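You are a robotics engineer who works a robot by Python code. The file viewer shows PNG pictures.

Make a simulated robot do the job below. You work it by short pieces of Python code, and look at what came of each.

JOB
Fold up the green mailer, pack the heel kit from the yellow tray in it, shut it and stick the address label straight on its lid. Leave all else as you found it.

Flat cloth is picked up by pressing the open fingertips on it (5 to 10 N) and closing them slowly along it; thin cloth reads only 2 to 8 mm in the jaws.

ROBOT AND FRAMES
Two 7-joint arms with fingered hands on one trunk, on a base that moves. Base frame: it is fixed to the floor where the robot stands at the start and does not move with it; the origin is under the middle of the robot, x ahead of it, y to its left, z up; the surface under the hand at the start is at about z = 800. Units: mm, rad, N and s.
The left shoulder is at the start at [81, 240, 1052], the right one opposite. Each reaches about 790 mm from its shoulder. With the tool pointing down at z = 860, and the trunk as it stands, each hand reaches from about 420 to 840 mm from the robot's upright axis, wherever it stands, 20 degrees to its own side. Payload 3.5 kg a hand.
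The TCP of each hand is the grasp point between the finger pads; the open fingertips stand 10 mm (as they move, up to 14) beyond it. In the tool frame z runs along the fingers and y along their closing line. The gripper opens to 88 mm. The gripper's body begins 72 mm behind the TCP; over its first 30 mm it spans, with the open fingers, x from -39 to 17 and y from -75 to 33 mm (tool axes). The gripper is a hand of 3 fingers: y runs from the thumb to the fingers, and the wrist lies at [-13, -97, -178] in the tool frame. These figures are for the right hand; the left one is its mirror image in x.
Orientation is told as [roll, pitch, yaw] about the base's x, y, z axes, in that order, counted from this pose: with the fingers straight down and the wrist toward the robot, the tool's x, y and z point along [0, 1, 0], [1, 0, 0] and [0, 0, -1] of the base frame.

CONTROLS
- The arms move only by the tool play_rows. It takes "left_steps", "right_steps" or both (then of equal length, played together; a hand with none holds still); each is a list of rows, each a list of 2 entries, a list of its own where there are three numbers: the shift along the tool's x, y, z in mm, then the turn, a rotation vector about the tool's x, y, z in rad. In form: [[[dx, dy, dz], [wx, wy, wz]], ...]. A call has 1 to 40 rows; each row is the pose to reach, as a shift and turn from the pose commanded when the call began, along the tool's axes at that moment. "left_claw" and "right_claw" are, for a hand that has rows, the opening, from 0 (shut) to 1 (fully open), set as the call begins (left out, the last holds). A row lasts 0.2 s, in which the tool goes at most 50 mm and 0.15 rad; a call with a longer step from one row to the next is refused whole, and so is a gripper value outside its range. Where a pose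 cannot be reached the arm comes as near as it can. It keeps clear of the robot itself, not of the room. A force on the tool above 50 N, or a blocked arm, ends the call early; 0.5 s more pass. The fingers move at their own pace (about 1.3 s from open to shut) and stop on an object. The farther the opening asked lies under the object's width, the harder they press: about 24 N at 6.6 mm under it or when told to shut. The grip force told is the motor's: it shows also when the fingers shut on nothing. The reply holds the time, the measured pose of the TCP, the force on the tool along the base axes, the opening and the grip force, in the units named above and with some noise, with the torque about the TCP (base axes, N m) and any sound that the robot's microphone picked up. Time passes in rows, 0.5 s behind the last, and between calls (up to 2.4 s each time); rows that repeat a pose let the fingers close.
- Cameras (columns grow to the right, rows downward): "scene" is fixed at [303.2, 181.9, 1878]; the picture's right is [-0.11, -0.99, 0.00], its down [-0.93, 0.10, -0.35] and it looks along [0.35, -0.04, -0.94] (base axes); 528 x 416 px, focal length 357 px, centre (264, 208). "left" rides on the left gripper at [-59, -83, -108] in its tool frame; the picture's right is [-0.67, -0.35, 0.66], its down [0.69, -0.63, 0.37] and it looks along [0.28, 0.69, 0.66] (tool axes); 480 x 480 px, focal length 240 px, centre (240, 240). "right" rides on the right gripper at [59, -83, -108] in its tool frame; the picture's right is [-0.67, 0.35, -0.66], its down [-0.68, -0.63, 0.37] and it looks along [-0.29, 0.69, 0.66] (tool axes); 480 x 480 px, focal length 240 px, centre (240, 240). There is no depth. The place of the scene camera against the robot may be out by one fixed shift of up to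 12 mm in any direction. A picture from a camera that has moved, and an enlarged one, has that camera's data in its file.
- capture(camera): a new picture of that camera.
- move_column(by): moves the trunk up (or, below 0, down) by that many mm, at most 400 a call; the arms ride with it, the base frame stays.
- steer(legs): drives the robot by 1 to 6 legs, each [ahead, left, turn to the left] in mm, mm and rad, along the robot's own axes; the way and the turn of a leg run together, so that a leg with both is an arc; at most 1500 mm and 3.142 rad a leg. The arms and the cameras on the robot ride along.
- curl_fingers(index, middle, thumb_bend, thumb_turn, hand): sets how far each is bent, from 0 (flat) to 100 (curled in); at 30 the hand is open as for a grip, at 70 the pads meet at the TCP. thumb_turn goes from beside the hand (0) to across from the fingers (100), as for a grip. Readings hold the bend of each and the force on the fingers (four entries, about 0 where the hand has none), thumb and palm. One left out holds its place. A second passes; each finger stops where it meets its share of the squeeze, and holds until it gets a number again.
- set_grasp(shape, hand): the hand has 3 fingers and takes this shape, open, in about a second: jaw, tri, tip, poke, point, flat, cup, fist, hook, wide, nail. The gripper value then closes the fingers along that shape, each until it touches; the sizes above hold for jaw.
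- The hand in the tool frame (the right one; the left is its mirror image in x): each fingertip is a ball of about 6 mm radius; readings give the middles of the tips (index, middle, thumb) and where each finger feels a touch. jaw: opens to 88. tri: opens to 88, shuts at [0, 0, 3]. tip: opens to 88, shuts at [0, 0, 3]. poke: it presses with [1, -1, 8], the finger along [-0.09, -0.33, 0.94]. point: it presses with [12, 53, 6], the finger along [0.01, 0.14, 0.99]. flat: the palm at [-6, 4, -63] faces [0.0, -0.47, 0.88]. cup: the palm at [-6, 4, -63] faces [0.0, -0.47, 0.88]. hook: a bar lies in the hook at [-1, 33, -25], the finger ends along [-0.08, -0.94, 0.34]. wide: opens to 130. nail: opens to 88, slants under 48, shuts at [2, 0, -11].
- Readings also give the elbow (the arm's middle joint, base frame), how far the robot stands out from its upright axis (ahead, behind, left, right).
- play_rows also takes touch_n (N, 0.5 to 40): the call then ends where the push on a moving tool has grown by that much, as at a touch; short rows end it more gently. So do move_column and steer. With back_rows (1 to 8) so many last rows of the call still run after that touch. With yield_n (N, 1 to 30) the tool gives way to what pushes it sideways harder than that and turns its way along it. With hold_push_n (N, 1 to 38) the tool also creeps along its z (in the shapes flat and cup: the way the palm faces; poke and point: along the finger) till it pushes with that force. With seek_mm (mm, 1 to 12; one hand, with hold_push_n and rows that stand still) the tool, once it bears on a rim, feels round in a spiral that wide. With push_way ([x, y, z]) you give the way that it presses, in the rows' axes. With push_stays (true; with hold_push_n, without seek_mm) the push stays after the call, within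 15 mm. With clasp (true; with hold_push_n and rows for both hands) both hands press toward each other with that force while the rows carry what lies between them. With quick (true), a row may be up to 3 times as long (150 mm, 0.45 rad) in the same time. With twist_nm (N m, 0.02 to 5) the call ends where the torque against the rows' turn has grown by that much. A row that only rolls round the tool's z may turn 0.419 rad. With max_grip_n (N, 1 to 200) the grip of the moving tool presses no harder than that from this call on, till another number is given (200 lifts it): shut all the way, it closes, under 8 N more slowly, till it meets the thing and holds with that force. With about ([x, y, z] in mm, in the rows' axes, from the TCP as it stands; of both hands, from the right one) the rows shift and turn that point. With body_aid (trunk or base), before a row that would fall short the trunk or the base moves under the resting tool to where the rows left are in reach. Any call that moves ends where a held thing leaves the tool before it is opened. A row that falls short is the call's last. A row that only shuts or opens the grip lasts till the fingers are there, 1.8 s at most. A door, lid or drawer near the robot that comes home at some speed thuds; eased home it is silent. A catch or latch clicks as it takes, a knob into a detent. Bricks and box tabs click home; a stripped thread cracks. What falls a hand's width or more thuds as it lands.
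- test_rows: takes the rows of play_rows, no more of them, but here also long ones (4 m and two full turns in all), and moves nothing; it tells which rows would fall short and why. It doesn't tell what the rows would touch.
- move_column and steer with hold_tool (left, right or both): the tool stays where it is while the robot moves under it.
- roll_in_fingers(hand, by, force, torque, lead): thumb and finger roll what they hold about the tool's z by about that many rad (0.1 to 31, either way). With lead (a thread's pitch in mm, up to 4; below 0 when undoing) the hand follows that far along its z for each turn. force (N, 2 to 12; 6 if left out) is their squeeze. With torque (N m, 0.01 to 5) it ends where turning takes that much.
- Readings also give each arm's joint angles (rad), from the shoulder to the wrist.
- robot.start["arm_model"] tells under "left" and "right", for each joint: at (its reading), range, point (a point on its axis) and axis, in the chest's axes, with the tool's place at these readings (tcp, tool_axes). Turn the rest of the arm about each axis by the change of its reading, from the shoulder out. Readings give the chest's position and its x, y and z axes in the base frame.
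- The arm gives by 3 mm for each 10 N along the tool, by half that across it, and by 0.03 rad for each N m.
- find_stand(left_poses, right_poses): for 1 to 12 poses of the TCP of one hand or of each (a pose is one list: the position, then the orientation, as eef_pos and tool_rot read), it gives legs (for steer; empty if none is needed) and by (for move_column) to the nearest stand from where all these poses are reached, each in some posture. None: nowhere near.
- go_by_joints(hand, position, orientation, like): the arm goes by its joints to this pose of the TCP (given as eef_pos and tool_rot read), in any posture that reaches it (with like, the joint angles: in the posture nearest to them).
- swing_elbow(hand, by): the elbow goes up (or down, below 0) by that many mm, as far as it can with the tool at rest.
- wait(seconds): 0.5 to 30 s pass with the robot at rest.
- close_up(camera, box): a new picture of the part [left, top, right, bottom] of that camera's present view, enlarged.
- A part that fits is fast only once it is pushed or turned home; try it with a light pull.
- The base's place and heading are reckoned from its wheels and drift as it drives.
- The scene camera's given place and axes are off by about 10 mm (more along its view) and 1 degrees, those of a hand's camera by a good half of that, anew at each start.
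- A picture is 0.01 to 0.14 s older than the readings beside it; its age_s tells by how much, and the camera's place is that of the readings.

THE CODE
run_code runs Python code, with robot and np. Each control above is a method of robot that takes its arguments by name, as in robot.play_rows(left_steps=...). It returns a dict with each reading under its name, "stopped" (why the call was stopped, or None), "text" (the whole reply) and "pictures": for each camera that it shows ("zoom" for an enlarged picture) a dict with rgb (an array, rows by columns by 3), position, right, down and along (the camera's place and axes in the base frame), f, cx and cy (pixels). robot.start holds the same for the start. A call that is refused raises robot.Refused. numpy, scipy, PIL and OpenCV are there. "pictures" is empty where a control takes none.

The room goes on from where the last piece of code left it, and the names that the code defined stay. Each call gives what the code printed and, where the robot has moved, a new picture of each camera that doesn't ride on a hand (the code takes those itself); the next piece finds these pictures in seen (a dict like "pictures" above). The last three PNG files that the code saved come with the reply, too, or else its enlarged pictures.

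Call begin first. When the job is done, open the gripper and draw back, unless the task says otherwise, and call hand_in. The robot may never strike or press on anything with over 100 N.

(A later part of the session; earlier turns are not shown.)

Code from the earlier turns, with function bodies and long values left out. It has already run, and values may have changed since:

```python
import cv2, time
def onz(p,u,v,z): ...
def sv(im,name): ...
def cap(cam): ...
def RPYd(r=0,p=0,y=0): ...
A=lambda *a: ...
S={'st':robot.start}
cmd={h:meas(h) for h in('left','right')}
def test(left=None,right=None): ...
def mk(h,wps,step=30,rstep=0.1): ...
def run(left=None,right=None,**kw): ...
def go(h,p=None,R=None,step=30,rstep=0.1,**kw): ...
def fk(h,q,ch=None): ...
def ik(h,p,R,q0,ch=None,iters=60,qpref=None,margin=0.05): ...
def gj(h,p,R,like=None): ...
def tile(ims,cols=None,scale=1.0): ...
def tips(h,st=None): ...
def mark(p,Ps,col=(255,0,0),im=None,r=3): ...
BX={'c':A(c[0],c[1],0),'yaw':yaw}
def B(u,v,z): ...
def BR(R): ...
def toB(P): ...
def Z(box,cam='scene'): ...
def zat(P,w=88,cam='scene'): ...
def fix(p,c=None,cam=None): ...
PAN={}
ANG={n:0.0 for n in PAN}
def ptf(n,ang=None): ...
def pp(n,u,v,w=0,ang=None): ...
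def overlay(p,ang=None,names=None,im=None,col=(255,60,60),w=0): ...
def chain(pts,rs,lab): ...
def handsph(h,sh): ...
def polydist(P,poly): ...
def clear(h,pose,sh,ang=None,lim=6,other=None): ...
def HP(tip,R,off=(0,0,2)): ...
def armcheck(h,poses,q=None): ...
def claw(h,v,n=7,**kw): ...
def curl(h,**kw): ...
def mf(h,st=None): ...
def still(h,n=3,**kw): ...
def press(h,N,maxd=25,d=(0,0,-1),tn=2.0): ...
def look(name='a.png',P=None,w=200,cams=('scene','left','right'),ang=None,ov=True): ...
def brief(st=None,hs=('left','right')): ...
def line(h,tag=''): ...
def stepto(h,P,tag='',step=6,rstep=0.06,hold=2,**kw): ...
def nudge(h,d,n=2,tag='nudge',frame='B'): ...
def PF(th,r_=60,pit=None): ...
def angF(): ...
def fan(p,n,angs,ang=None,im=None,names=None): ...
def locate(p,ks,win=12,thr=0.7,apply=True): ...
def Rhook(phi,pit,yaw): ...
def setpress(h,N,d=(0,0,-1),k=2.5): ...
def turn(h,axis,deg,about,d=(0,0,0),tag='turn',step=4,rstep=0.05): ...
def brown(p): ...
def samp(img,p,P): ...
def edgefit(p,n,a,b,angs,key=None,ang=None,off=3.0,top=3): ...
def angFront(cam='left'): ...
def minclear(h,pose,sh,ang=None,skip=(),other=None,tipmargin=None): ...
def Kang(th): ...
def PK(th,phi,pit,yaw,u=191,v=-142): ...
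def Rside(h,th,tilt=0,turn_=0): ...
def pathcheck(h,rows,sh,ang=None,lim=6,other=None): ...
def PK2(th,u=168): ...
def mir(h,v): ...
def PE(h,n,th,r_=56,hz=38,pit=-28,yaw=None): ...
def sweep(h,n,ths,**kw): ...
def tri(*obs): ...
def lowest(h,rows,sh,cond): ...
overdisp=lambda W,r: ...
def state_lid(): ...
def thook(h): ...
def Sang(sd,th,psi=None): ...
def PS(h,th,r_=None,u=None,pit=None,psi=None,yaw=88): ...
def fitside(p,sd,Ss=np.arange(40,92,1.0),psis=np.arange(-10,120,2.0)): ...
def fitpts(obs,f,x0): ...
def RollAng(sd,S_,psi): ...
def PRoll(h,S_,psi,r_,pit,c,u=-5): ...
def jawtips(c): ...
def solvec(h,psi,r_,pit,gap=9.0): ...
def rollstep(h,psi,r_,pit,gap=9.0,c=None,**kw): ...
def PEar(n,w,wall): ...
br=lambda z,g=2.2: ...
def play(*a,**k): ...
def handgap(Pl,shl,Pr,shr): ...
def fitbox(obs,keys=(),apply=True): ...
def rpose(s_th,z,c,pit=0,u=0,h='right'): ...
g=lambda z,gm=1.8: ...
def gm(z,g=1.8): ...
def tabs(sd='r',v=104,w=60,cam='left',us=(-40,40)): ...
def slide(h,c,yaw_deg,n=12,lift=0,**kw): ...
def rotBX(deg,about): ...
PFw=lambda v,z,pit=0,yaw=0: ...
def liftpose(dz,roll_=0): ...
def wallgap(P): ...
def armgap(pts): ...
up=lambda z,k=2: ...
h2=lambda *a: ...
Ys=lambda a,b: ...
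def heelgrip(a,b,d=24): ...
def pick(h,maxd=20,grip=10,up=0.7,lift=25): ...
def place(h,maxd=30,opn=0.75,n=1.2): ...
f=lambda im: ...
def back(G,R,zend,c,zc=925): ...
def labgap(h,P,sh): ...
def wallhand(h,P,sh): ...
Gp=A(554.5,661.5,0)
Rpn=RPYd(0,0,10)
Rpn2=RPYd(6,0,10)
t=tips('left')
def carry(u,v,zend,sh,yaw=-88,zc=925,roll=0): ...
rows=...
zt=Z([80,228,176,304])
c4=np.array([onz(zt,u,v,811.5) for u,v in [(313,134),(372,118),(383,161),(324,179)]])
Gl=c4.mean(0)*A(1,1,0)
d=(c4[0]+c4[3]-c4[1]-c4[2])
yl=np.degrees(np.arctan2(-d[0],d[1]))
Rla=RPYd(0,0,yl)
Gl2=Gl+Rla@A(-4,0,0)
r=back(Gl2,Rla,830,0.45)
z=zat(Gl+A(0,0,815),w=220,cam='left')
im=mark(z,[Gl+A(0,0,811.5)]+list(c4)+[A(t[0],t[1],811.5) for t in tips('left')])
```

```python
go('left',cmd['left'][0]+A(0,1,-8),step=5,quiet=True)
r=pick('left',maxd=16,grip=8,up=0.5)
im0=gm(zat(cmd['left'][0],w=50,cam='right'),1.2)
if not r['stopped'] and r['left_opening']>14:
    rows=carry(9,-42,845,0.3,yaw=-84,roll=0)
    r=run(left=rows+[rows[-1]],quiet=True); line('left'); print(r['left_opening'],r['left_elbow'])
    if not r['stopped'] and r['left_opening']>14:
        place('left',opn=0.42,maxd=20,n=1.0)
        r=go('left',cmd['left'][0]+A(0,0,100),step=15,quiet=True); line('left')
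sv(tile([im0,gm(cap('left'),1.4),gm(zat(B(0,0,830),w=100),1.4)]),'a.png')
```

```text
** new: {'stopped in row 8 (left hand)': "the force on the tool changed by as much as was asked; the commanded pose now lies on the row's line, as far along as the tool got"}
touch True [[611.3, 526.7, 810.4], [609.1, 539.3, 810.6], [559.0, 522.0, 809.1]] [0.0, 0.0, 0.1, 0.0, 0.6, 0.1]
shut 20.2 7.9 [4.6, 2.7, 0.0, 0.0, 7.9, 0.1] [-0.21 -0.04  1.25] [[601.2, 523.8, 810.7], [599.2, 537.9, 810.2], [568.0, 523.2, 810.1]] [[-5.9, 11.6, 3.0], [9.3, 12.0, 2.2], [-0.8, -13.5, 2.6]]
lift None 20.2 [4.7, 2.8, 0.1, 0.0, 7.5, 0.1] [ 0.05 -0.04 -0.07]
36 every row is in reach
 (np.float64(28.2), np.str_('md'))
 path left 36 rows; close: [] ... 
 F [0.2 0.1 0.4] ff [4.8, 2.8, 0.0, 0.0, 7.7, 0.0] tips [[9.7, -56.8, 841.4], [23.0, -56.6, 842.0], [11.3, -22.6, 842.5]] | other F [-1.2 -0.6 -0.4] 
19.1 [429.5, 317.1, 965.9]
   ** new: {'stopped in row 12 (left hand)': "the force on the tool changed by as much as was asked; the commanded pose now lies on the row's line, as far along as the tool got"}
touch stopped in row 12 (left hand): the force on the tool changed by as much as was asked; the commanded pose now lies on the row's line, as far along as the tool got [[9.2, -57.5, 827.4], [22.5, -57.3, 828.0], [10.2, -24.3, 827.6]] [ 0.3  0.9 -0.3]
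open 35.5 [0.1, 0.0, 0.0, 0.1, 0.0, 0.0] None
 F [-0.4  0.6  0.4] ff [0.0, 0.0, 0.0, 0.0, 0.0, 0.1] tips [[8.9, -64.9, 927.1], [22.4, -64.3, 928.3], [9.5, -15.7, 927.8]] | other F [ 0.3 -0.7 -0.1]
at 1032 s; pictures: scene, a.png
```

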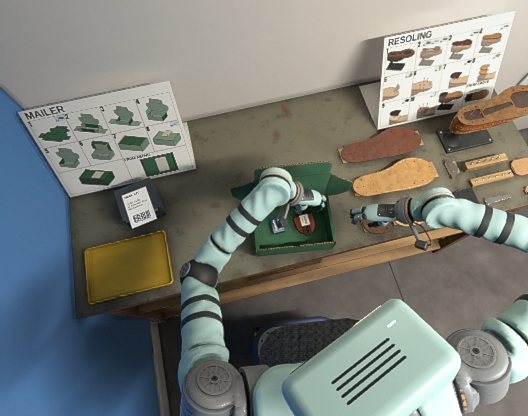

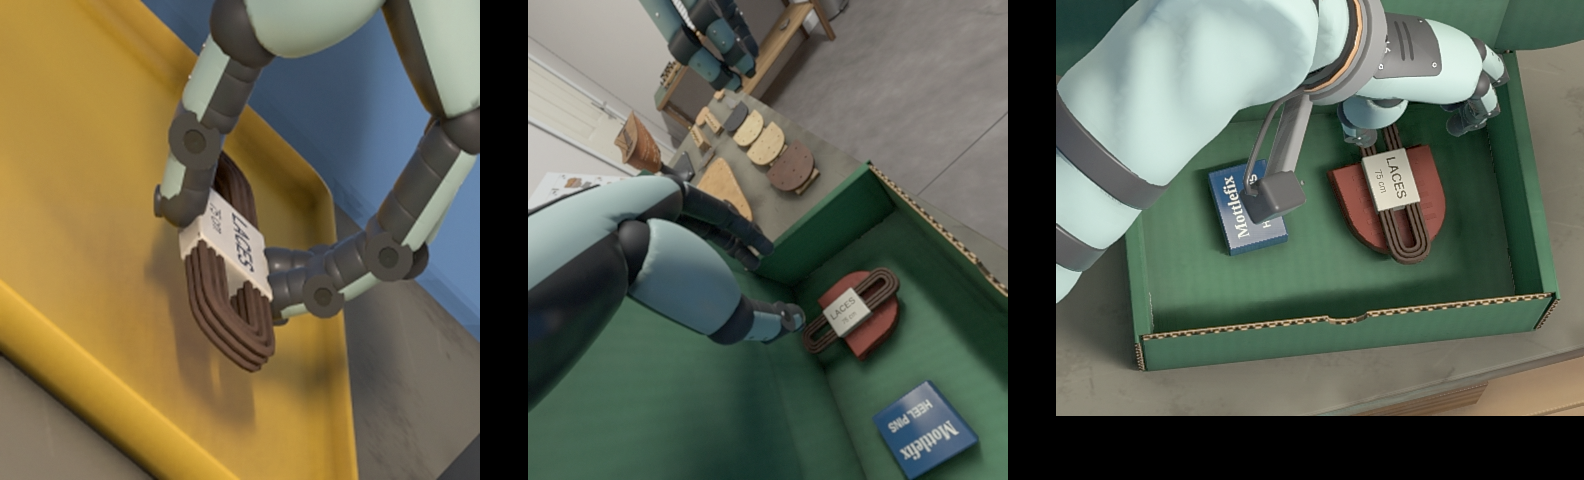

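```python
for n in ['F','K','lid','dl']: print(n,{k:np.round(v,1).tolist() if not isinstance(v,str) else v for k,v in PAN[n].items()})
r=go('left',B(-40,200,960),BR(RPYd(0,-10,-85)),step=25,left_claw=0.4,quiet=True); line('left')
zz=Z([222,150,362,260]); S['zz']=zz
im=cv2.resize(gm(zz,1.3),None,fx=3,fy=3,interpolation=cv2.INTER_CUBIC); sv(im,'a.png')
sv(cv2.resize(overlay(zz),None,fx=2,fy=2),'b.png')
```

```text
F {'par': 'base', 'hp': [-74.2, 0.0, 0.0], 'ax': [0.0, 1.0, 0.0], 'poly': [[-74.2, -112.7, 0.0], [-74.2, 112.7, 0.0], [-147.3, 112.7, 0.0], [-147.3, -112.7, 0.0]]}
K {'par': 'base', 'hp': [74.2, 0.0, 0.0], 'ax': [0.0, -1.0, 0.0], 'poly': [[74.2, -112.7, 0.0], [74.2, 112.7, 0.0], [147.3, 112.7, 0.0], [147.3, -112.7, 0.0]]}
lid {'par': 'K', 'hp': [147.3, 0.0, 0.0], 'ax': [0.0, -1.0, 0.0], 'poly': [[147.3, -104.8, 0.0], [147.3, 104.8, 0.0], [291.7, 104.8, 0.0], [291.7, -104.8, 0.0]]}
dl {'par': 'lid', 'hp': [0.0, 104.8, 0.0], 'ax': [1.0, 0.0, 0.0], 'poly': [[149.5, 104.8, 0.0], [154.0, 122.0, 0.0], [170.0, 142.0, 0.0], [210.0, 168.5, 0.0], [262.5, 168.5, 0.0], [284.0, 104.8, 0.0]]}
 F [-0.1  0.2 -0.4] ff [0.0, 0.0, 0.1, 0.1, 0.0, 0.1] tips [[-42.1, 176.1, 962.0], [-28.4, 177.1, 962.5], [-41.1, 223.0, 953.8]] | other F [-0.5  0.1 -0.6]
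at 1035 s; pictures: scene, a.png, b.png
```

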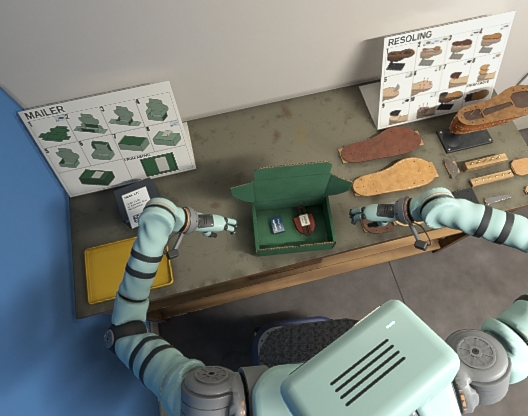

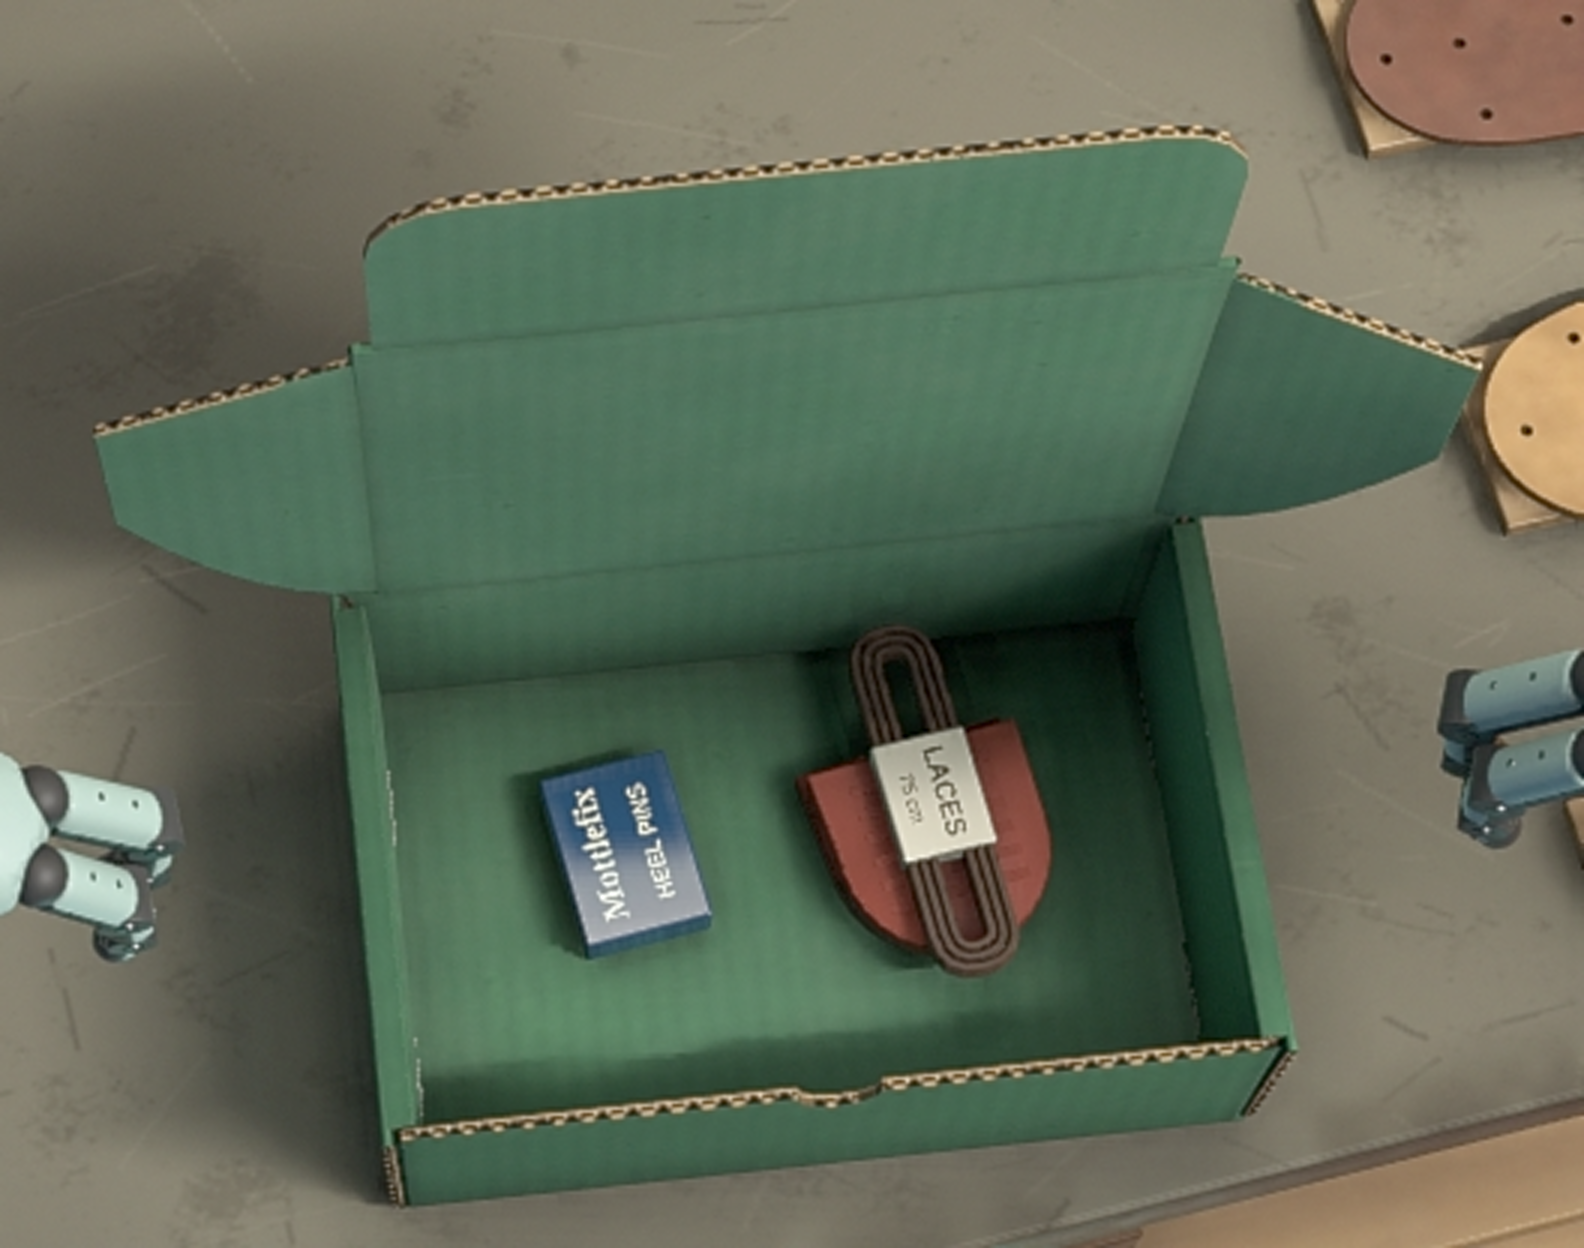

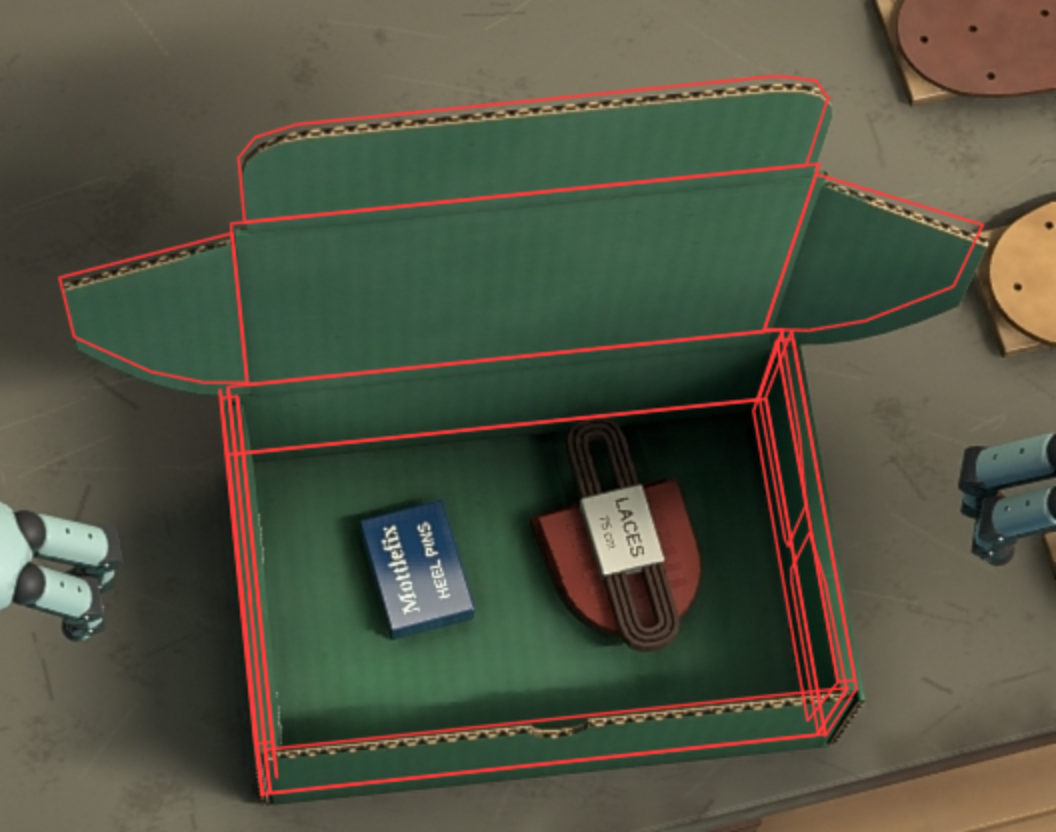

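```python
t3=lambda a,b:(a/3,b/3)
obs=[(zz,'F',-147.3,112.7,t3(398,1135)),(zz,'F',-147.3,-112.7,t3(1283,1041)),(zz,'Sl',-75,189.3,t3(388,1145)),(zz,'Sl',-75,116,t3(398,1203)),(zz,'Sr',-75,-189.3,t3(1292,1048)),(zz,'Sr',-75,-116,t3(1247,1113)),
(zz,'lid',291.7,104.8,t3(352,346)),(zz,'lid',291.7,-104.8,t3(1238,260)),(zz,'dl',262.5,168.5,t3(95,432)),(zz,'dr',262.5,-168.5,t3(1480,367)),(zz,'T',359,80,t3(432,206)),(zz,'T',359,-80,t3(1180,129))]
fitbox(obs,keys=('F','K','dl','dr','T'))
print(BX,ANG)
def PT_(T,lid,pit,r_=53,v=-10,yaw=0):
    return HP(pp('T',291.7+r_,v,0,{'T':T,'lid':lid}),BR(RPYd(0,pit,yaw)),(0,-0.5,2.5))
seqT=[(0,0,-20),(10,4,-25),(25,2,-30),(45,-2,-40),(65,-4,-50),(85,-4,-60),(104,-4,-65)]
Ps=[PT_(*s) for s in seqT]
for s,P in zip(seqT,Ps): print(s,np.round(toB(P[0])),clear('right',P,'shut',{'T':s[0],'lid':s[1]},lim=3))
armcheck('right',[(Ps[0][0]+A(0,0,40),Ps[0][1])]+Ps)
PHl=HP(B(-25,112.7,845),BR(RPYd(0,-10,-90)),(0,0,2))
print([handgap(PHl,'shut',P,'shut') for P in Ps[-2:]], clear('left',PHl,0.3,lim=5))
```

```text
fitbox d [-3.46 -0.93] deg 0.04 {'F': np.float64(90.5), 'K': np.float64(88.5), 'dl': np.float64(0.6), 'dr': np.float64(19.3), 'T': np.float64(0.7)} res mm [ 1.   0.1 -1.6  0.1  0.4 -0.8  0.1  0.9 -0.3 -0.7 -0.9  0.7 -0.1  0.7 -0.6 -0.4 -0.2  0.  -0.4 -0.1  4.1 -0.5 -1.6  0.3]
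{'c': array([618.54,  66.15,   0.  ]), 'yaw': np.float64(-0.002578209139660367)} {'base': 0.0, 'F': np.float64(90.52738424820936), 'K': np.float64(88.50540966813696), 'lid': 0, 'T': np.float64(0.6661643921767111), 'eFl': 90, 'eKl': 90, 'dl': np.float64(0.5768712266035216), 'Sl': 90, 'Rl': 90, 'Il': 90, 'eFr': 90, 'eKr': 90, 'dr': np.float64(19.29085972068252), 'Sr': 90, 'Rr': 90, 'Ir': 90}
(0, 0, -20) [  81.  -10. 1075.] ['T:ix -6.2']
(10, 4, -25) [  58.  -10. 1073.] ['T:ix -6.2']
(25, 2, -30) [  51.  -10. 1070.] ['T:ix_tip -6.0']
(45, -2, -40) [  49.  -10. 1061.] ['T:th -6.3']
(65, -4, -50) [  43.  -10. 1047.] ['T:th -6.3']
(85, -4, -60) [  36.  -10. 1030.] ['T:th -6.7']
(104, -4, -65) [  35.  -10. 1012.] ['T:ix_tip -6.0']
  q [ 1.71  0.64 -1.19  1.82  1.34 -1.93  2.13] e 0.0 0.00 el [ 511. -240. 1225.] wr [ 594.   44. 1219.]
  q [ 1.64  0.62 -1.24  1.84  1.24 -1.9   2.16] e 0.0 0.00 el [ 512. -241. 1202.] wr [ 594.   44. 1179.]
  q [ 1.63  0.63 -1.28  1.96  1.2  -2.02  2.31] e 0.0 0.00 el [ 512. -244. 1200.] wr [ 562.   44. 1168.]
  q [ 1.62  0.62 -1.32  2.02  1.12 -2.09  2.4 ] e 0.0 0.00 el [ 513. -243. 1193.] wr [ 548.   44. 1154.]
  q [ 1.58  0.59 -1.41  2.06  0.94 -2.19  2.53] e 0.1 0.00 el [ 513. -239. 1175.] wr [ 532.   44. 1123.]
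  q [ 1.52  0.55 -1.52  2.07  0.75 -2.32  2.65] e 0.1 0.00 el [ 512. -232. 1150.] wr [ 518.   44. 1085.]
  q [ 1.44  0.49 -1.62  2.02  0.56 -2.44  2.76] e 0.1 0.00 el [ 509. -225. 1120.] wr [ 507.   44. 1042.]
  q [ 1.4   0.46 -1.69  1.95  0.46 -2.48  2.82] e 0.0 0.00 el [ 505. -219. 1103.] wr [ 506.   44. 1011.]
[(np.float64(94.1), np.str_('palm'), np.str_('cam')), (np.float64(72.9), np.str_('ix'), np.str_('cam'))] ['Sl:th_tip 3.5', 'Il:ix_tip 3.3']
at 1035 s; pictures: none, as the robot has not moved
```

```python
Ps=[PT_(*s,v=-25) for s in seqT]; Pab=(Ps[0][0]+Ps[0][1]@A(0,0,-45),Ps[0][1])
print(S['st']['right_joint angles'],S['st']['right_elbow'])
for q in (A(1.0,0.5,-0.4,2.0,1.6,-1.9,1.2),A(0.8,0.3,-0.5,2.0,1.4,-1.9,1.0),A(1.2,0.7,-0.7,2.0,1.6,-1.9,1.6)):
    qq,e,er,pts=ik('right',*Pab,q,qpref=q); print('start',np.round(qq,2),e,np.round(pts[3]))
    armcheck('right',Ps[::2],q=qq)
```

```text
[1.148, 1.438, -1.138, 2.196, 1.944, -0.689, -0.171] [359.4, -451.5, 1192.5]
start [ 1.21  0.25 -0.55  1.89  1.1  -2.48  1.84] 0.04353773844108556 [ 492. -182. 1060.]
  q [ 1.17  0.32 -0.66  1.86  0.96 -2.25  1.78] e 0.0 0.00 el [ 487. -204. 1051.] wr [ 594.   29. 1179.]
  q [ 1.09  0.35 -0.78  2.04  0.77 -2.26  1.86] e 0.1 0.00 el [ 475. -218. 1030.] wr [ 547.   29. 1154.]
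  q [ 1.05  0.47 -1.09  2.1   0.26 -2.07  2.  ] e 0.1 0.00 el [ 465. -251. 1023.] wr [ 518.   29. 1085.]
  q [ 1.01  0.48 -1.33  1.99 -0.15 -2.03  2.2 ] e 0.0 0.00 el [ 453. -258. 1008.] wr [ 506.   29. 1011.]
start [ 1.11  0.04 -0.39  1.89  0.84 -2.48  1.58] 0.037110769794957955 [ 468. -134. 1023.]
  q [ 1.06  0.15 -0.5   1.85  0.77 -2.27  1.57] e 0.0 0.00 el [ 466. -166. 1014.] wr [ 594.   29. 1179.]
  q [ 0.97  0.21 -0.65  2.04  0.59 -2.22  1.63] e 0.1 0.00 el [ 452. -188.  992.] wr [ 547.   29. 1154.]
  q [ 0.93  0.39 -0.98  2.1   0.11 -1.96  1.8 ] e 0.0 0.00 el [ 442. -239.  987.] wr [ 518.   29. 1085.]
  q [ 0.89  0.44 -1.21  1.99 -0.31 -1.87  2.03] e 0.0 0.00 el [ 429. -257.  978.] wr [ 506.   29. 1011.]
start [ 1.44  0.53 -0.86  1.9   1.3  -2.27  2.07] 0.027520947003886125 [ 511. -237. 1143.]
  q [ 1.36  0.52 -0.91  1.87  1.13 -2.13  1.99] e 0.0 0.00 el [ 505. -240. 1117.] wr [ 594.   29. 1179.]
  q [ 1.3   0.53 -0.99  2.05  0.97 -2.23  2.14] e 0.1 0.00 el [ 499. -248. 1098.] wr [ 547.   29. 1154.]
  q [ 1.23  0.54 -1.26  2.11  0.46 -2.2   2.27] e 0.0 0.00 el [ 488. -257. 1074.] wr [ 518.   29. 1085.]
  q [ 1.17  0.51 -1.49  1.99  0.08 -2.22  2.44] e 0.0 0.00 el [ 478. -253. 1048.] wr [ 506.   29. 1011.]
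at 1035 s; pictures: none, as the robot has not moved
```

```python
rows=mk('left',[(PHl[0]+A(0,0,65),PHl[1]),PHl],step=20); pathcheck('left',rows,0.35,lim=2)
r=run(left=rows+[rows[-1]]*2,left_claw=0.35,quiet=True); line('left')
t=toB(tips('left')); nudge('left',(0,112.7-((t[0,1]+t[1,1])/2+t[2,1])/2,0))
claw('left',0.0,n=7,max_grip_n=20); setpress('left',6)
Pmid=(B(-10,-90,1140),BR(RPYd(0,-20,15)))
r=go('right',B(-50,-170,1100),BR(RPYd(0,-15,55)),step=25,quiet=True)
qR=A(1.21,0.25,-0.55,1.89,1.1,-2.3,1.7); qq,e,er,pts=ik('right',*Pmid,qR,qpref=qR); print(qq,e,pts[3])
qa=np.array(S['st']['right_joint angles'])
for t in np.linspace(0,1,5):
    P,RR,pts,_=fk('right',qa+(qq-qa)*t); print(np.round(toB(P)),np.round(pts[3]),clear('right',(P,RR),0.35,lim=25))
```

```text
path left 10 rows; close: [] ... 
 F [ 0.1  0.2 -0.2] ff [0.0, 0.0, 0.1, 0.1, 0.0, 0.0] tips [[-29.2, 90.7, 846.6], [-15.4, 89.2, 848.3], [-24.6, 133.9, 841.2]] | other F [-0.4  0.  -0.2] 
nudge F [ 0.2  0.1 -0.6] ff [0.1, 0.1, 0.0, 0.1, 0.1, 0.0] tips [[-29.1, 90.7, 846.7], [-15.3, 89.2, 848.5], [-24.5, 133.9, 841.4]] | other F [-0.1  0.1  0.2] 
left claw 0.0 [[-3.2, 5.3, 3.0], [9.8, 5.1, 2.5], [0.5, -11.1, 2.0]] [70.0, 70.0, 65.0, 100.0] 4.8 19.4
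 pressed left [-0.03  1.17  5.65] [12.8, 6.7, 0.1, 0.0, 20.5, 0.0] [[-27.6, 106.4, 845.2], [-14.6, 106.8, 845.7], [-24.0, 122.8, 843.4]]
[ 1.17  0.61 -0.46  2.31  1.56 -2.45  1.87] 0.05019427915979608 [ 481.53 -289.83 1083.81]
[ -52. -167. 1105.] [ 329. -457. 1247.] []
[ -62. -139. 1081.] [ 387. -431. 1213.] []
[ -53. -117. 1082.] [ 434. -393. 1171.] []
[ -33.  -98. 1104.] [ 465. -345. 1127.] []
[ -10.  -90. 1140.] [ 482. -290. 1084.] []
at 1046 s; pictures: scene
```

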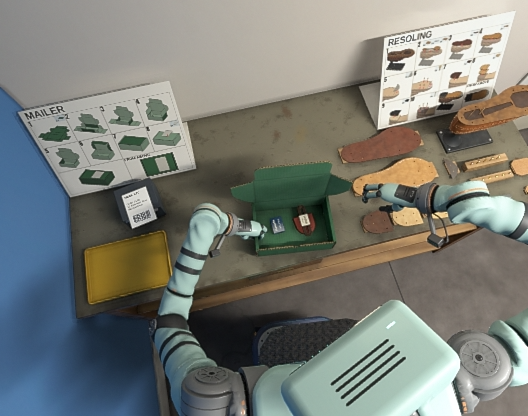

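```python
r=gj('right',*Pmid,like=qq)
P0=PT_(0,0,-20,v=-25)
rows=mk('right',[(P0[0]+A(0,0,45),P0[1]),P0],step=15); pathcheck('right',rows,0.4,lim=3); print(test(right=rows)['text'][:60])
r=run(right=rows+[rows[-1]]*2,right_claw=0.4,quiet=True); line('right'); print(r['right_elbow'],r['right_joint angles']); line('left')
look('a.png',P=B(60,0,1000),w=170,cams=('scene','left','right'))
```

```text
r p [ 607.7  -23.8 1139.5] rpy [  0.1 -20.1  14.6] F [ 0.3  0.8 -0.2] op 31.5 g 0.0 ff [0.0, 0.0, 0.1, 0.0, 0.0, 0.1] el [ 481. -328. 1140.] 
 path right 11 rows; close: [] ... 
every row is in reach
right fingertips at the last pose, as 
 F [0.1 0.  0.2] ff [0.0, 0.1, 0.0, 0.0, 0.1, 0.0] tips [[103.0, -20.9, 1080.0], [102.3, -35.5, 1080.3], [58.8, -26.6, 1064.9]] | other F [ 0.5 -0.6  7.4] 
[505.1, -239.4, 1113.2] [1.36, 0.517, -0.895, 1.881, 1.152, -2.161, 2.004]
 F [ 0.5 -0.6  7.4] ff [13.4, 7.0, 0.0, 0.0, 19.8, 0.0] tips [[-30.3, 106.3, 842.9], [-16.7, 105.3, 842.2], [-27.0, 122.5, 840.2]] | other F [0.1 0.  0.2]
at 1052 s; pictures: scene, a.png
```

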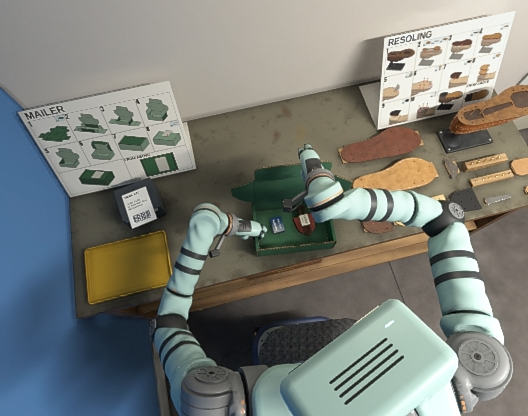

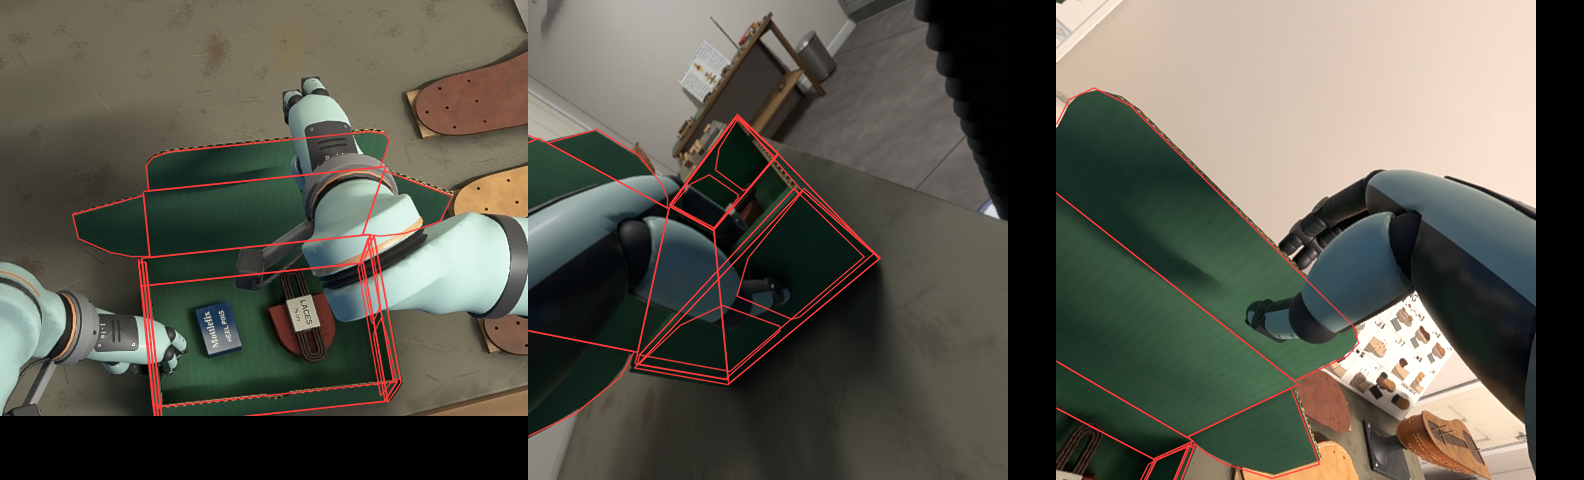

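```python
claw('right',0.0,n=7,max_grip_n=18); line('right')
def Tstate(r_=53):
    t=tips('right'); c=toB(((t[0]+t[1])/2+t[2])/2); H=toB(pp('lid',147.3,0)); d=A(c[0]-H[0],c[2]-H[2]); L=np.linalg.norm(d)
    T=np.degrees(np.arccos(np.clip((L*L-144.4**2-r_**2)/(2*144.4*r_),-1,1)))
    a=np.degrees(np.arctan2(-d[0],d[1]))-np.degrees(np.arctan2(r_*np.sin(np.radians(T)),144.4+r_*np.cos(np.radians(T))))+(90-ANG['K'])
    return round(T,1),round(a,1),round(L,1)
print(Tstate())
for s in [(10,6,-25),(20,5,-28),(30,3,-32),(42,0,-38)]:
    r=stepto('right',PT_(*s,v=-25),str(s),step=3,rstep=0.04); print('    ',Tstate())
    if r['stopped'] or np.linalg.norm(mf('right'))>15: break
Ts=Tstate()
look('a.png',P=B(40,0,1000),w=170,cams=('scene','left','right'),ang={'T':Ts[0],'lid':Ts[1]})
```

```text
right claw 0.0 [[10.2, 1.7, 2.3], [-6.2, 2.1, 3.6], [1.9, -7.9, 2.3]] [71.0, 71.0, 68.0, 100.0] 0.0 18.1
 F [-0.  -0.2  0.1] ff [12.9, 7.0, 0.0, 0.1, 20.1, 0.0] tips [[82.7, -16.2, 1073.3], [83.5, -32.6, 1072.2], [73.7, -24.5, 1070.0]] | other F [ 0.  -0.4  7.5] 
(np.float64(12.0), np.float64(-2.4), np.float64(196.5))
(10, 6, -25) F [ 0.4 -2.2  1.4] ff [13.6, 9.5, 0.0, 0.0, 22.4, 0.0] tips [[55.2, -13.4, 1071.5], [56.0, -35.0, 1070.7], [46.5, -21.7, 1067.4]] | other F [0.8 1.2 7.4] 
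     (np.float64(15.4), np.float64(4.7), np.float64(196.0))
(20, 5, -28) F [ 0.  -2.   2.6] ff [9.7, 8.8, 0.0, 0.1, 17.7, 0.0] tips [[49.7, -17.7, 1071.2], [50.7, -32.3, 1069.7], [40.7, -22.7, 1067.6]] | other F [0.3 0.9 6.9] 
     (np.float64(11.8), np.float64(7.3), np.float64(196.6))
(30, 3, -32) F [-0.6 -3.3  8.8] ff [10.8, 9.7, 0.0, 0.0, 19.6, 0.0] tips [[46.8, -19.5, 1069.8], [48.0, -34.1, 1068.4], [38.2, -24.5, 1065.6]] | other F [1.4 0.9 6.4] 
     (np.float64(18.8), np.float64(6.3), np.float64(195.3))
(42, 0, -38) F [-2.4 -3.4 16.6] ff [11.8, 11.3, 0.0, 0.1, 20.8, 0.0] tips [[47.2, -18.0, 1068.8], [48.3, -33.6, 1067.3], [39.3, -23.0, 1065.3]] | other F [2.7 0.5 5.8] 
     (np.float64(22.0), np.float64(5.3), np.float64(194.5))
at 1060 s; pictures: scene, a.png
```

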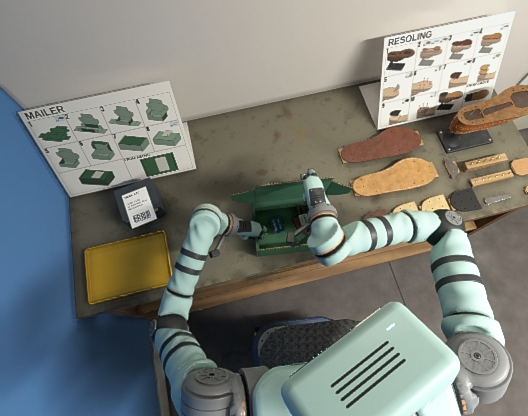

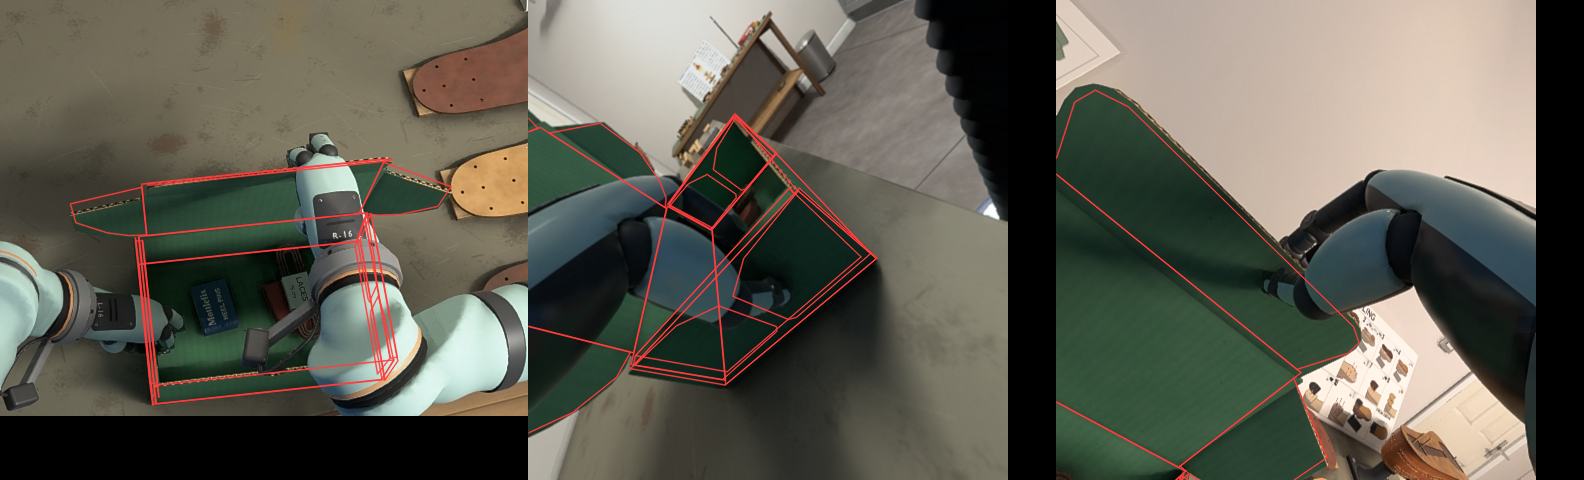

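```python
for s in [(45,4,-40),(52,2,-44),(60,0,-48)]:
    r=stepto('right',PT_(*s,v=-25),str(s),step=3,rstep=0.04); print('    ',Tstate())
    if r['stopped'] or np.linalg.norm(mf('right'))>24: break
Ts=Tstate()
look('a.png',P=B(40,0,1000),w=170,cams=('scene','left','right'),ang={'T':Ts[0],'lid':Ts[1]})
```

```text
(45, 4, -40) F [-3.1 -1.5 17. ] ff [12.8, 9.7, 0.0, 0.0, 19.1, 0.0] tips [[32.4, -18.4, 1064.8], [34.1, -36.7, 1063.1], [24.1, -24.8, 1061.2]] | other F [ 2.3 -0.2  5.4] 
     (np.float64(25.4), np.float64(8.9), np.float64(193.6))
(52, 2, -44) F [-3.8 -1.9 19.3] ff [13.2, 11.0, 0.0, 0.1, 18.6, 0.0] tips [[34.6, -17.9, 1062.8], [36.0, -35.2, 1061.3], [26.6, -23.1, 1058.5]] | other F [2.6 0.  5.8] 
     (np.float64(33.6), np.float64(6.4), np.float64(190.8))
(60, 0, -48) F [-2.   0.7 10.4] ff [13.5, 9.6, 0.0, 0.1, 17.0, 0.0] tips [[36.0, -21.2, 1054.0], [38.4, -34.5, 1053.2], [28.2, -23.8, 1049.3]] | other F [ 0.2 -1.1  6.3] 
     (np.float64(52.1), np.float64(2.0), np.float64(181.8))
at 1064 s; pictures: scene, a.png
```

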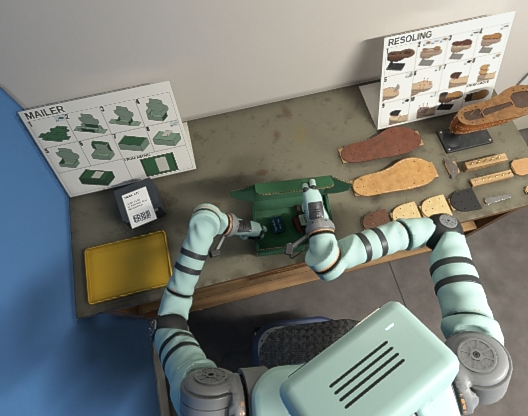

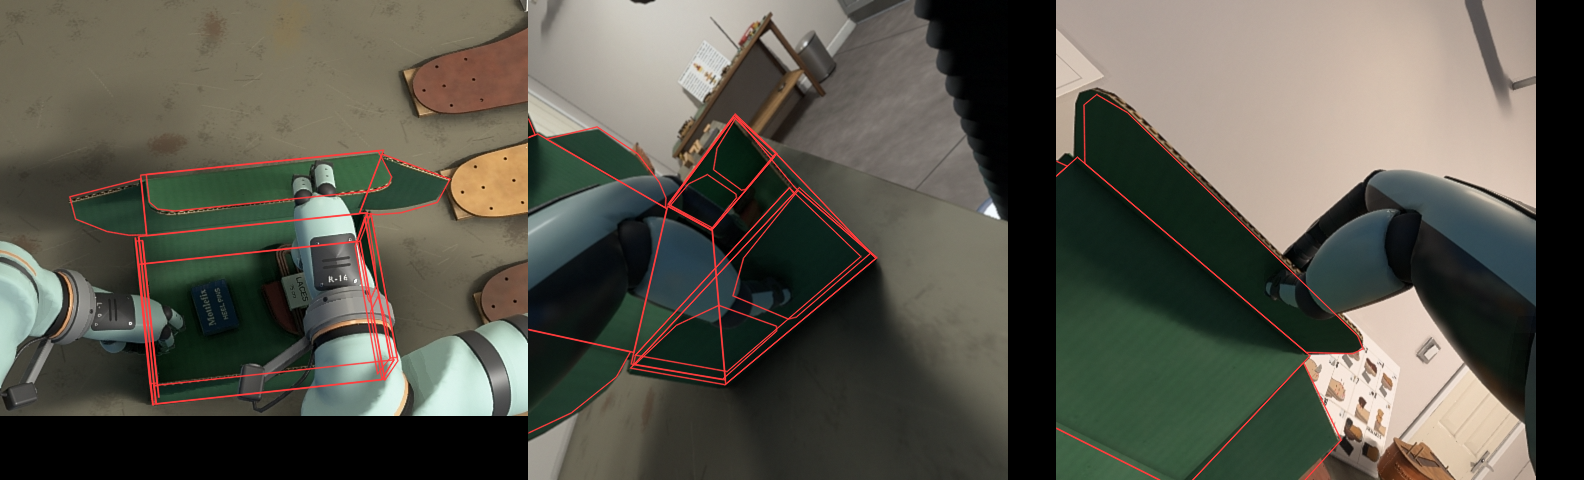

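```python
for s in [(72,-2,-54),(84,-3,-60),(94,-3,-64),(102,-3,-66)]:
    r=stepto('right',PT_(*s,v=-25),str(s),step=4,rstep=0.04); print('    ',Tstate(),r['right_joint angles'])
    if r['stopped'] or np.linalg.norm(mf('right'))>24: break
Ts=Tstate()
look('a.png',P=B(40,0,1000),w=170,cams=('scene','left','right'),ang={'T':Ts[0],'lid':Ts[1]})
```

```text
(72, -2, -54) F [-1.8  1.9  7.7] ff [13.5, 9.7, 0.0, 0.0, 16.9, 0.1] tips [[37.3, -20.7, 1046.7], [39.6, -34.4, 1045.6], [29.8, -24.3, 1039.4]] | other F [ 0.6 -0.9  5.8] 
     (np.float64(65.7), np.float64(-0.7), np.float64(173.1)) [1.237, 0.538, -1.33, 2.129, 0.4, -2.26, 2.34]
(84, -3, -60) F [-1.1  1.5  7. ] ff [12.4, 10.4, 0.1, 0.0, 16.4, 0.0] tips [[36.9, -18.8, 1036.2], [39.2, -33.9, 1035.5], [30.8, -23.1, 1028.2]] | other F [ 0.6 -1.2  5.8] 
     (np.float64(79.6), np.float64(-2.4), np.float64(162.6)) [1.218, 0.527, -1.414, 2.084, 0.248, -2.264, 2.4]
(94, -3, -64) F [-1.1 -1.9  8.2] ff [11.8, 13.3, 0.1, 0.0, 17.6, 0.0] tips [[36.9, -16.1, 1028.2], [38.5, -33.6, 1028.2], [31.0, -23.6, 1019.0]] | other F [0.5 0.2 6.4] 
     (np.float64(89.2), np.float64(-2.9), np.float64(154.5)) [1.199, 0.513, -1.47, 2.042, 0.145, -2.274, 2.442]
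(102, -3, -66) F [-0.4 -1.6  9.4] ff [12.6, 13.5, 0.0, 0.1, 18.0, 0.1] tips [[37.0, -18.0, 1021.7], [39.5, -34.4, 1022.4], [31.3, -24.2, 1011.7]] | other F [0.8 0.  6.1] 
     (np.float64(96.7), np.float64(-3.1), np.float64(147.9)) [1.199, 0.506, -1.513, 2.009, 0.106, -2.29, 2.492]
at 1069 s; pictures: scene, a.png
```

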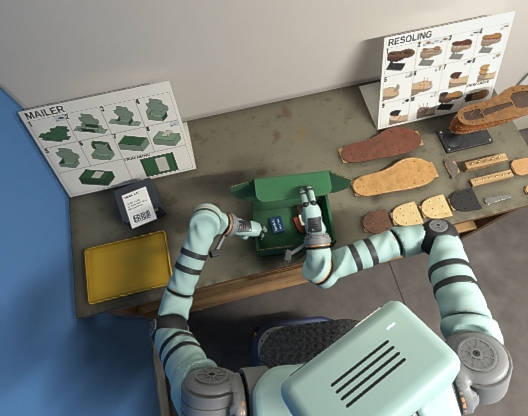

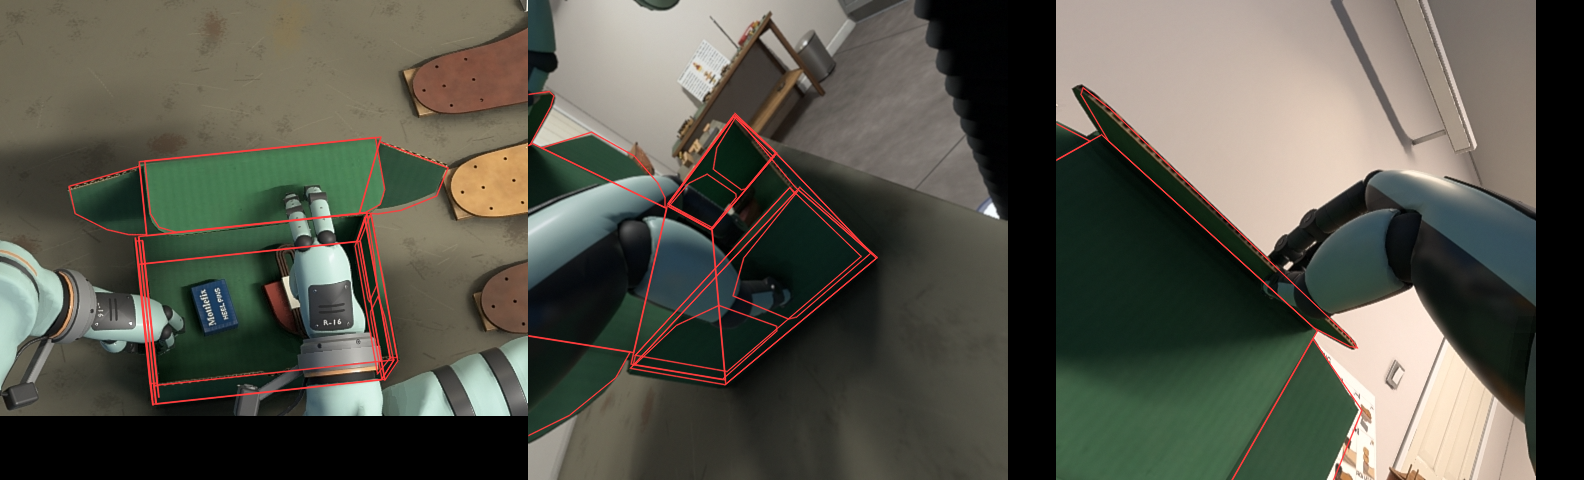

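```python
for s in [(92,-2,-64),(82,-1,-62),(73,0,-59),(66,0,-56),(60,0,-54)]:
    r=stepto('right',PT_(*s,v=-25),str(s),step=4,rstep=0.04,hold=3); print('    ',Tstate())
    if r['stopped'] or mf('right')[2]<0.6: break
stepto('right',cmd['right'],'open',hold=5,right_claw=0.45)
p,R=cmd['right']; r=go('right',p+R@A(0,0,-50),step=15,quiet=True); line('right')
k=edgefit(fix(dict(cap('right'),cam='right')),'T',(359,-60),(359,80),np.arange(40,100,0.5),ang={'lid':0}); print(k)
zz=zat(B(40,0,1000),170); k2=edgefit(zz,'T',(359,-80),(359,80),np.arange(40,100,0.5),ang={'lid':0}); print(k2)
look('a.png',P=B(40,0,1000),w=170,cams=('scene','left','right'),ang={'T':k2[0],'lid':0})
```

```text
(92, -2, -64) F [-0.4 -3.1  5.3] ff [11.1, 13.2, 0.0, 0.0, 18.5, 0.0] tips [[35.3, -16.2, 1027.6], [37.3, -35.5, 1027.5], [28.4, -23.9, 1017.9]] | other F [-0.7  0.1  6.1] 
     (np.float64(89.6), np.float64(-2.1), np.float64(154.2))
(82, -1, -62) F [-0.1 -1.7  3.3] ff [11.2, 8.0, 0.0, 0.0, 16.2, 0.0] tips [[33.6, -16.7, 1035.3], [35.5, -33.5, 1034.9], [26.8, -23.0, 1026.9]] | other F [-0.4  0.2  6.1] 
     (np.float64(79.5), np.float64(-1.0), np.float64(162.6))
(73, 0, -59) F [ 0.4 -1.3  1.7] ff [10.2, 7.9, 0.0, 0.0, 16.4, 0.1] tips [[32.8, -16.7, 1042.5], [34.6, -33.5, 1042.1], [25.6, -23.0, 1034.6]] | other F [-1.6  0.1  6.4] 
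     (np.float64(69.9), np.float64(0.3), np.float64(170.1))
(66, 0, -56) F [ 0.6 -1.1  0.9] ff [9.4, 6.9, 0.0, 0.1, 15.6, 0.1] tips [[35.6, -17.5, 1048.0], [38.4, -36.6, 1046.8], [28.8, -23.4, 1041.7]] | other F [-2.2 -0.2  6.3] 
     (np.float64(62.8), np.float64(0.2), np.float64(175.1))
(60, 0, -54) F [ 0.8 -0.4  0.1] ff [8.5, 7.6, 0.0, 0.1, 16.0, 0.0] tips [[38.5, -19.7, 1051.8], [40.3, -34.3, 1051.2], [31.7, -22.7, 1045.5]] | other F [-2.2 -0.5  6.5] 
     (np.float64(57.9), np.float64(0.0), np.float64(178.3))
open F [ 0.1 -0.2  0.1] ff [0.0, 0.1, 0.0, 0.0, 0.0, 0.1] tips [[51.3, -19.4, 1067.6], [51.2, -32.6, 1067.5], [19.9, -24.6, 1027.1]] | other F [-1.6 -0.7  6.5] 
 F [-0.5  0.7  0. ] ff [0.0, 0.1, 0.1, 0.0, 0.1, 0.0] tips [[10.4, -18.9, 1097.1], [10.3, -32.1, 1096.9], [-21.1, -24.1, 1056.6]] | other F [-1.9 -1.2  6.3] 
(53.5, 0.05)
(47.5, 0.07)
at 1080 s; pictures: scene, a.png
```

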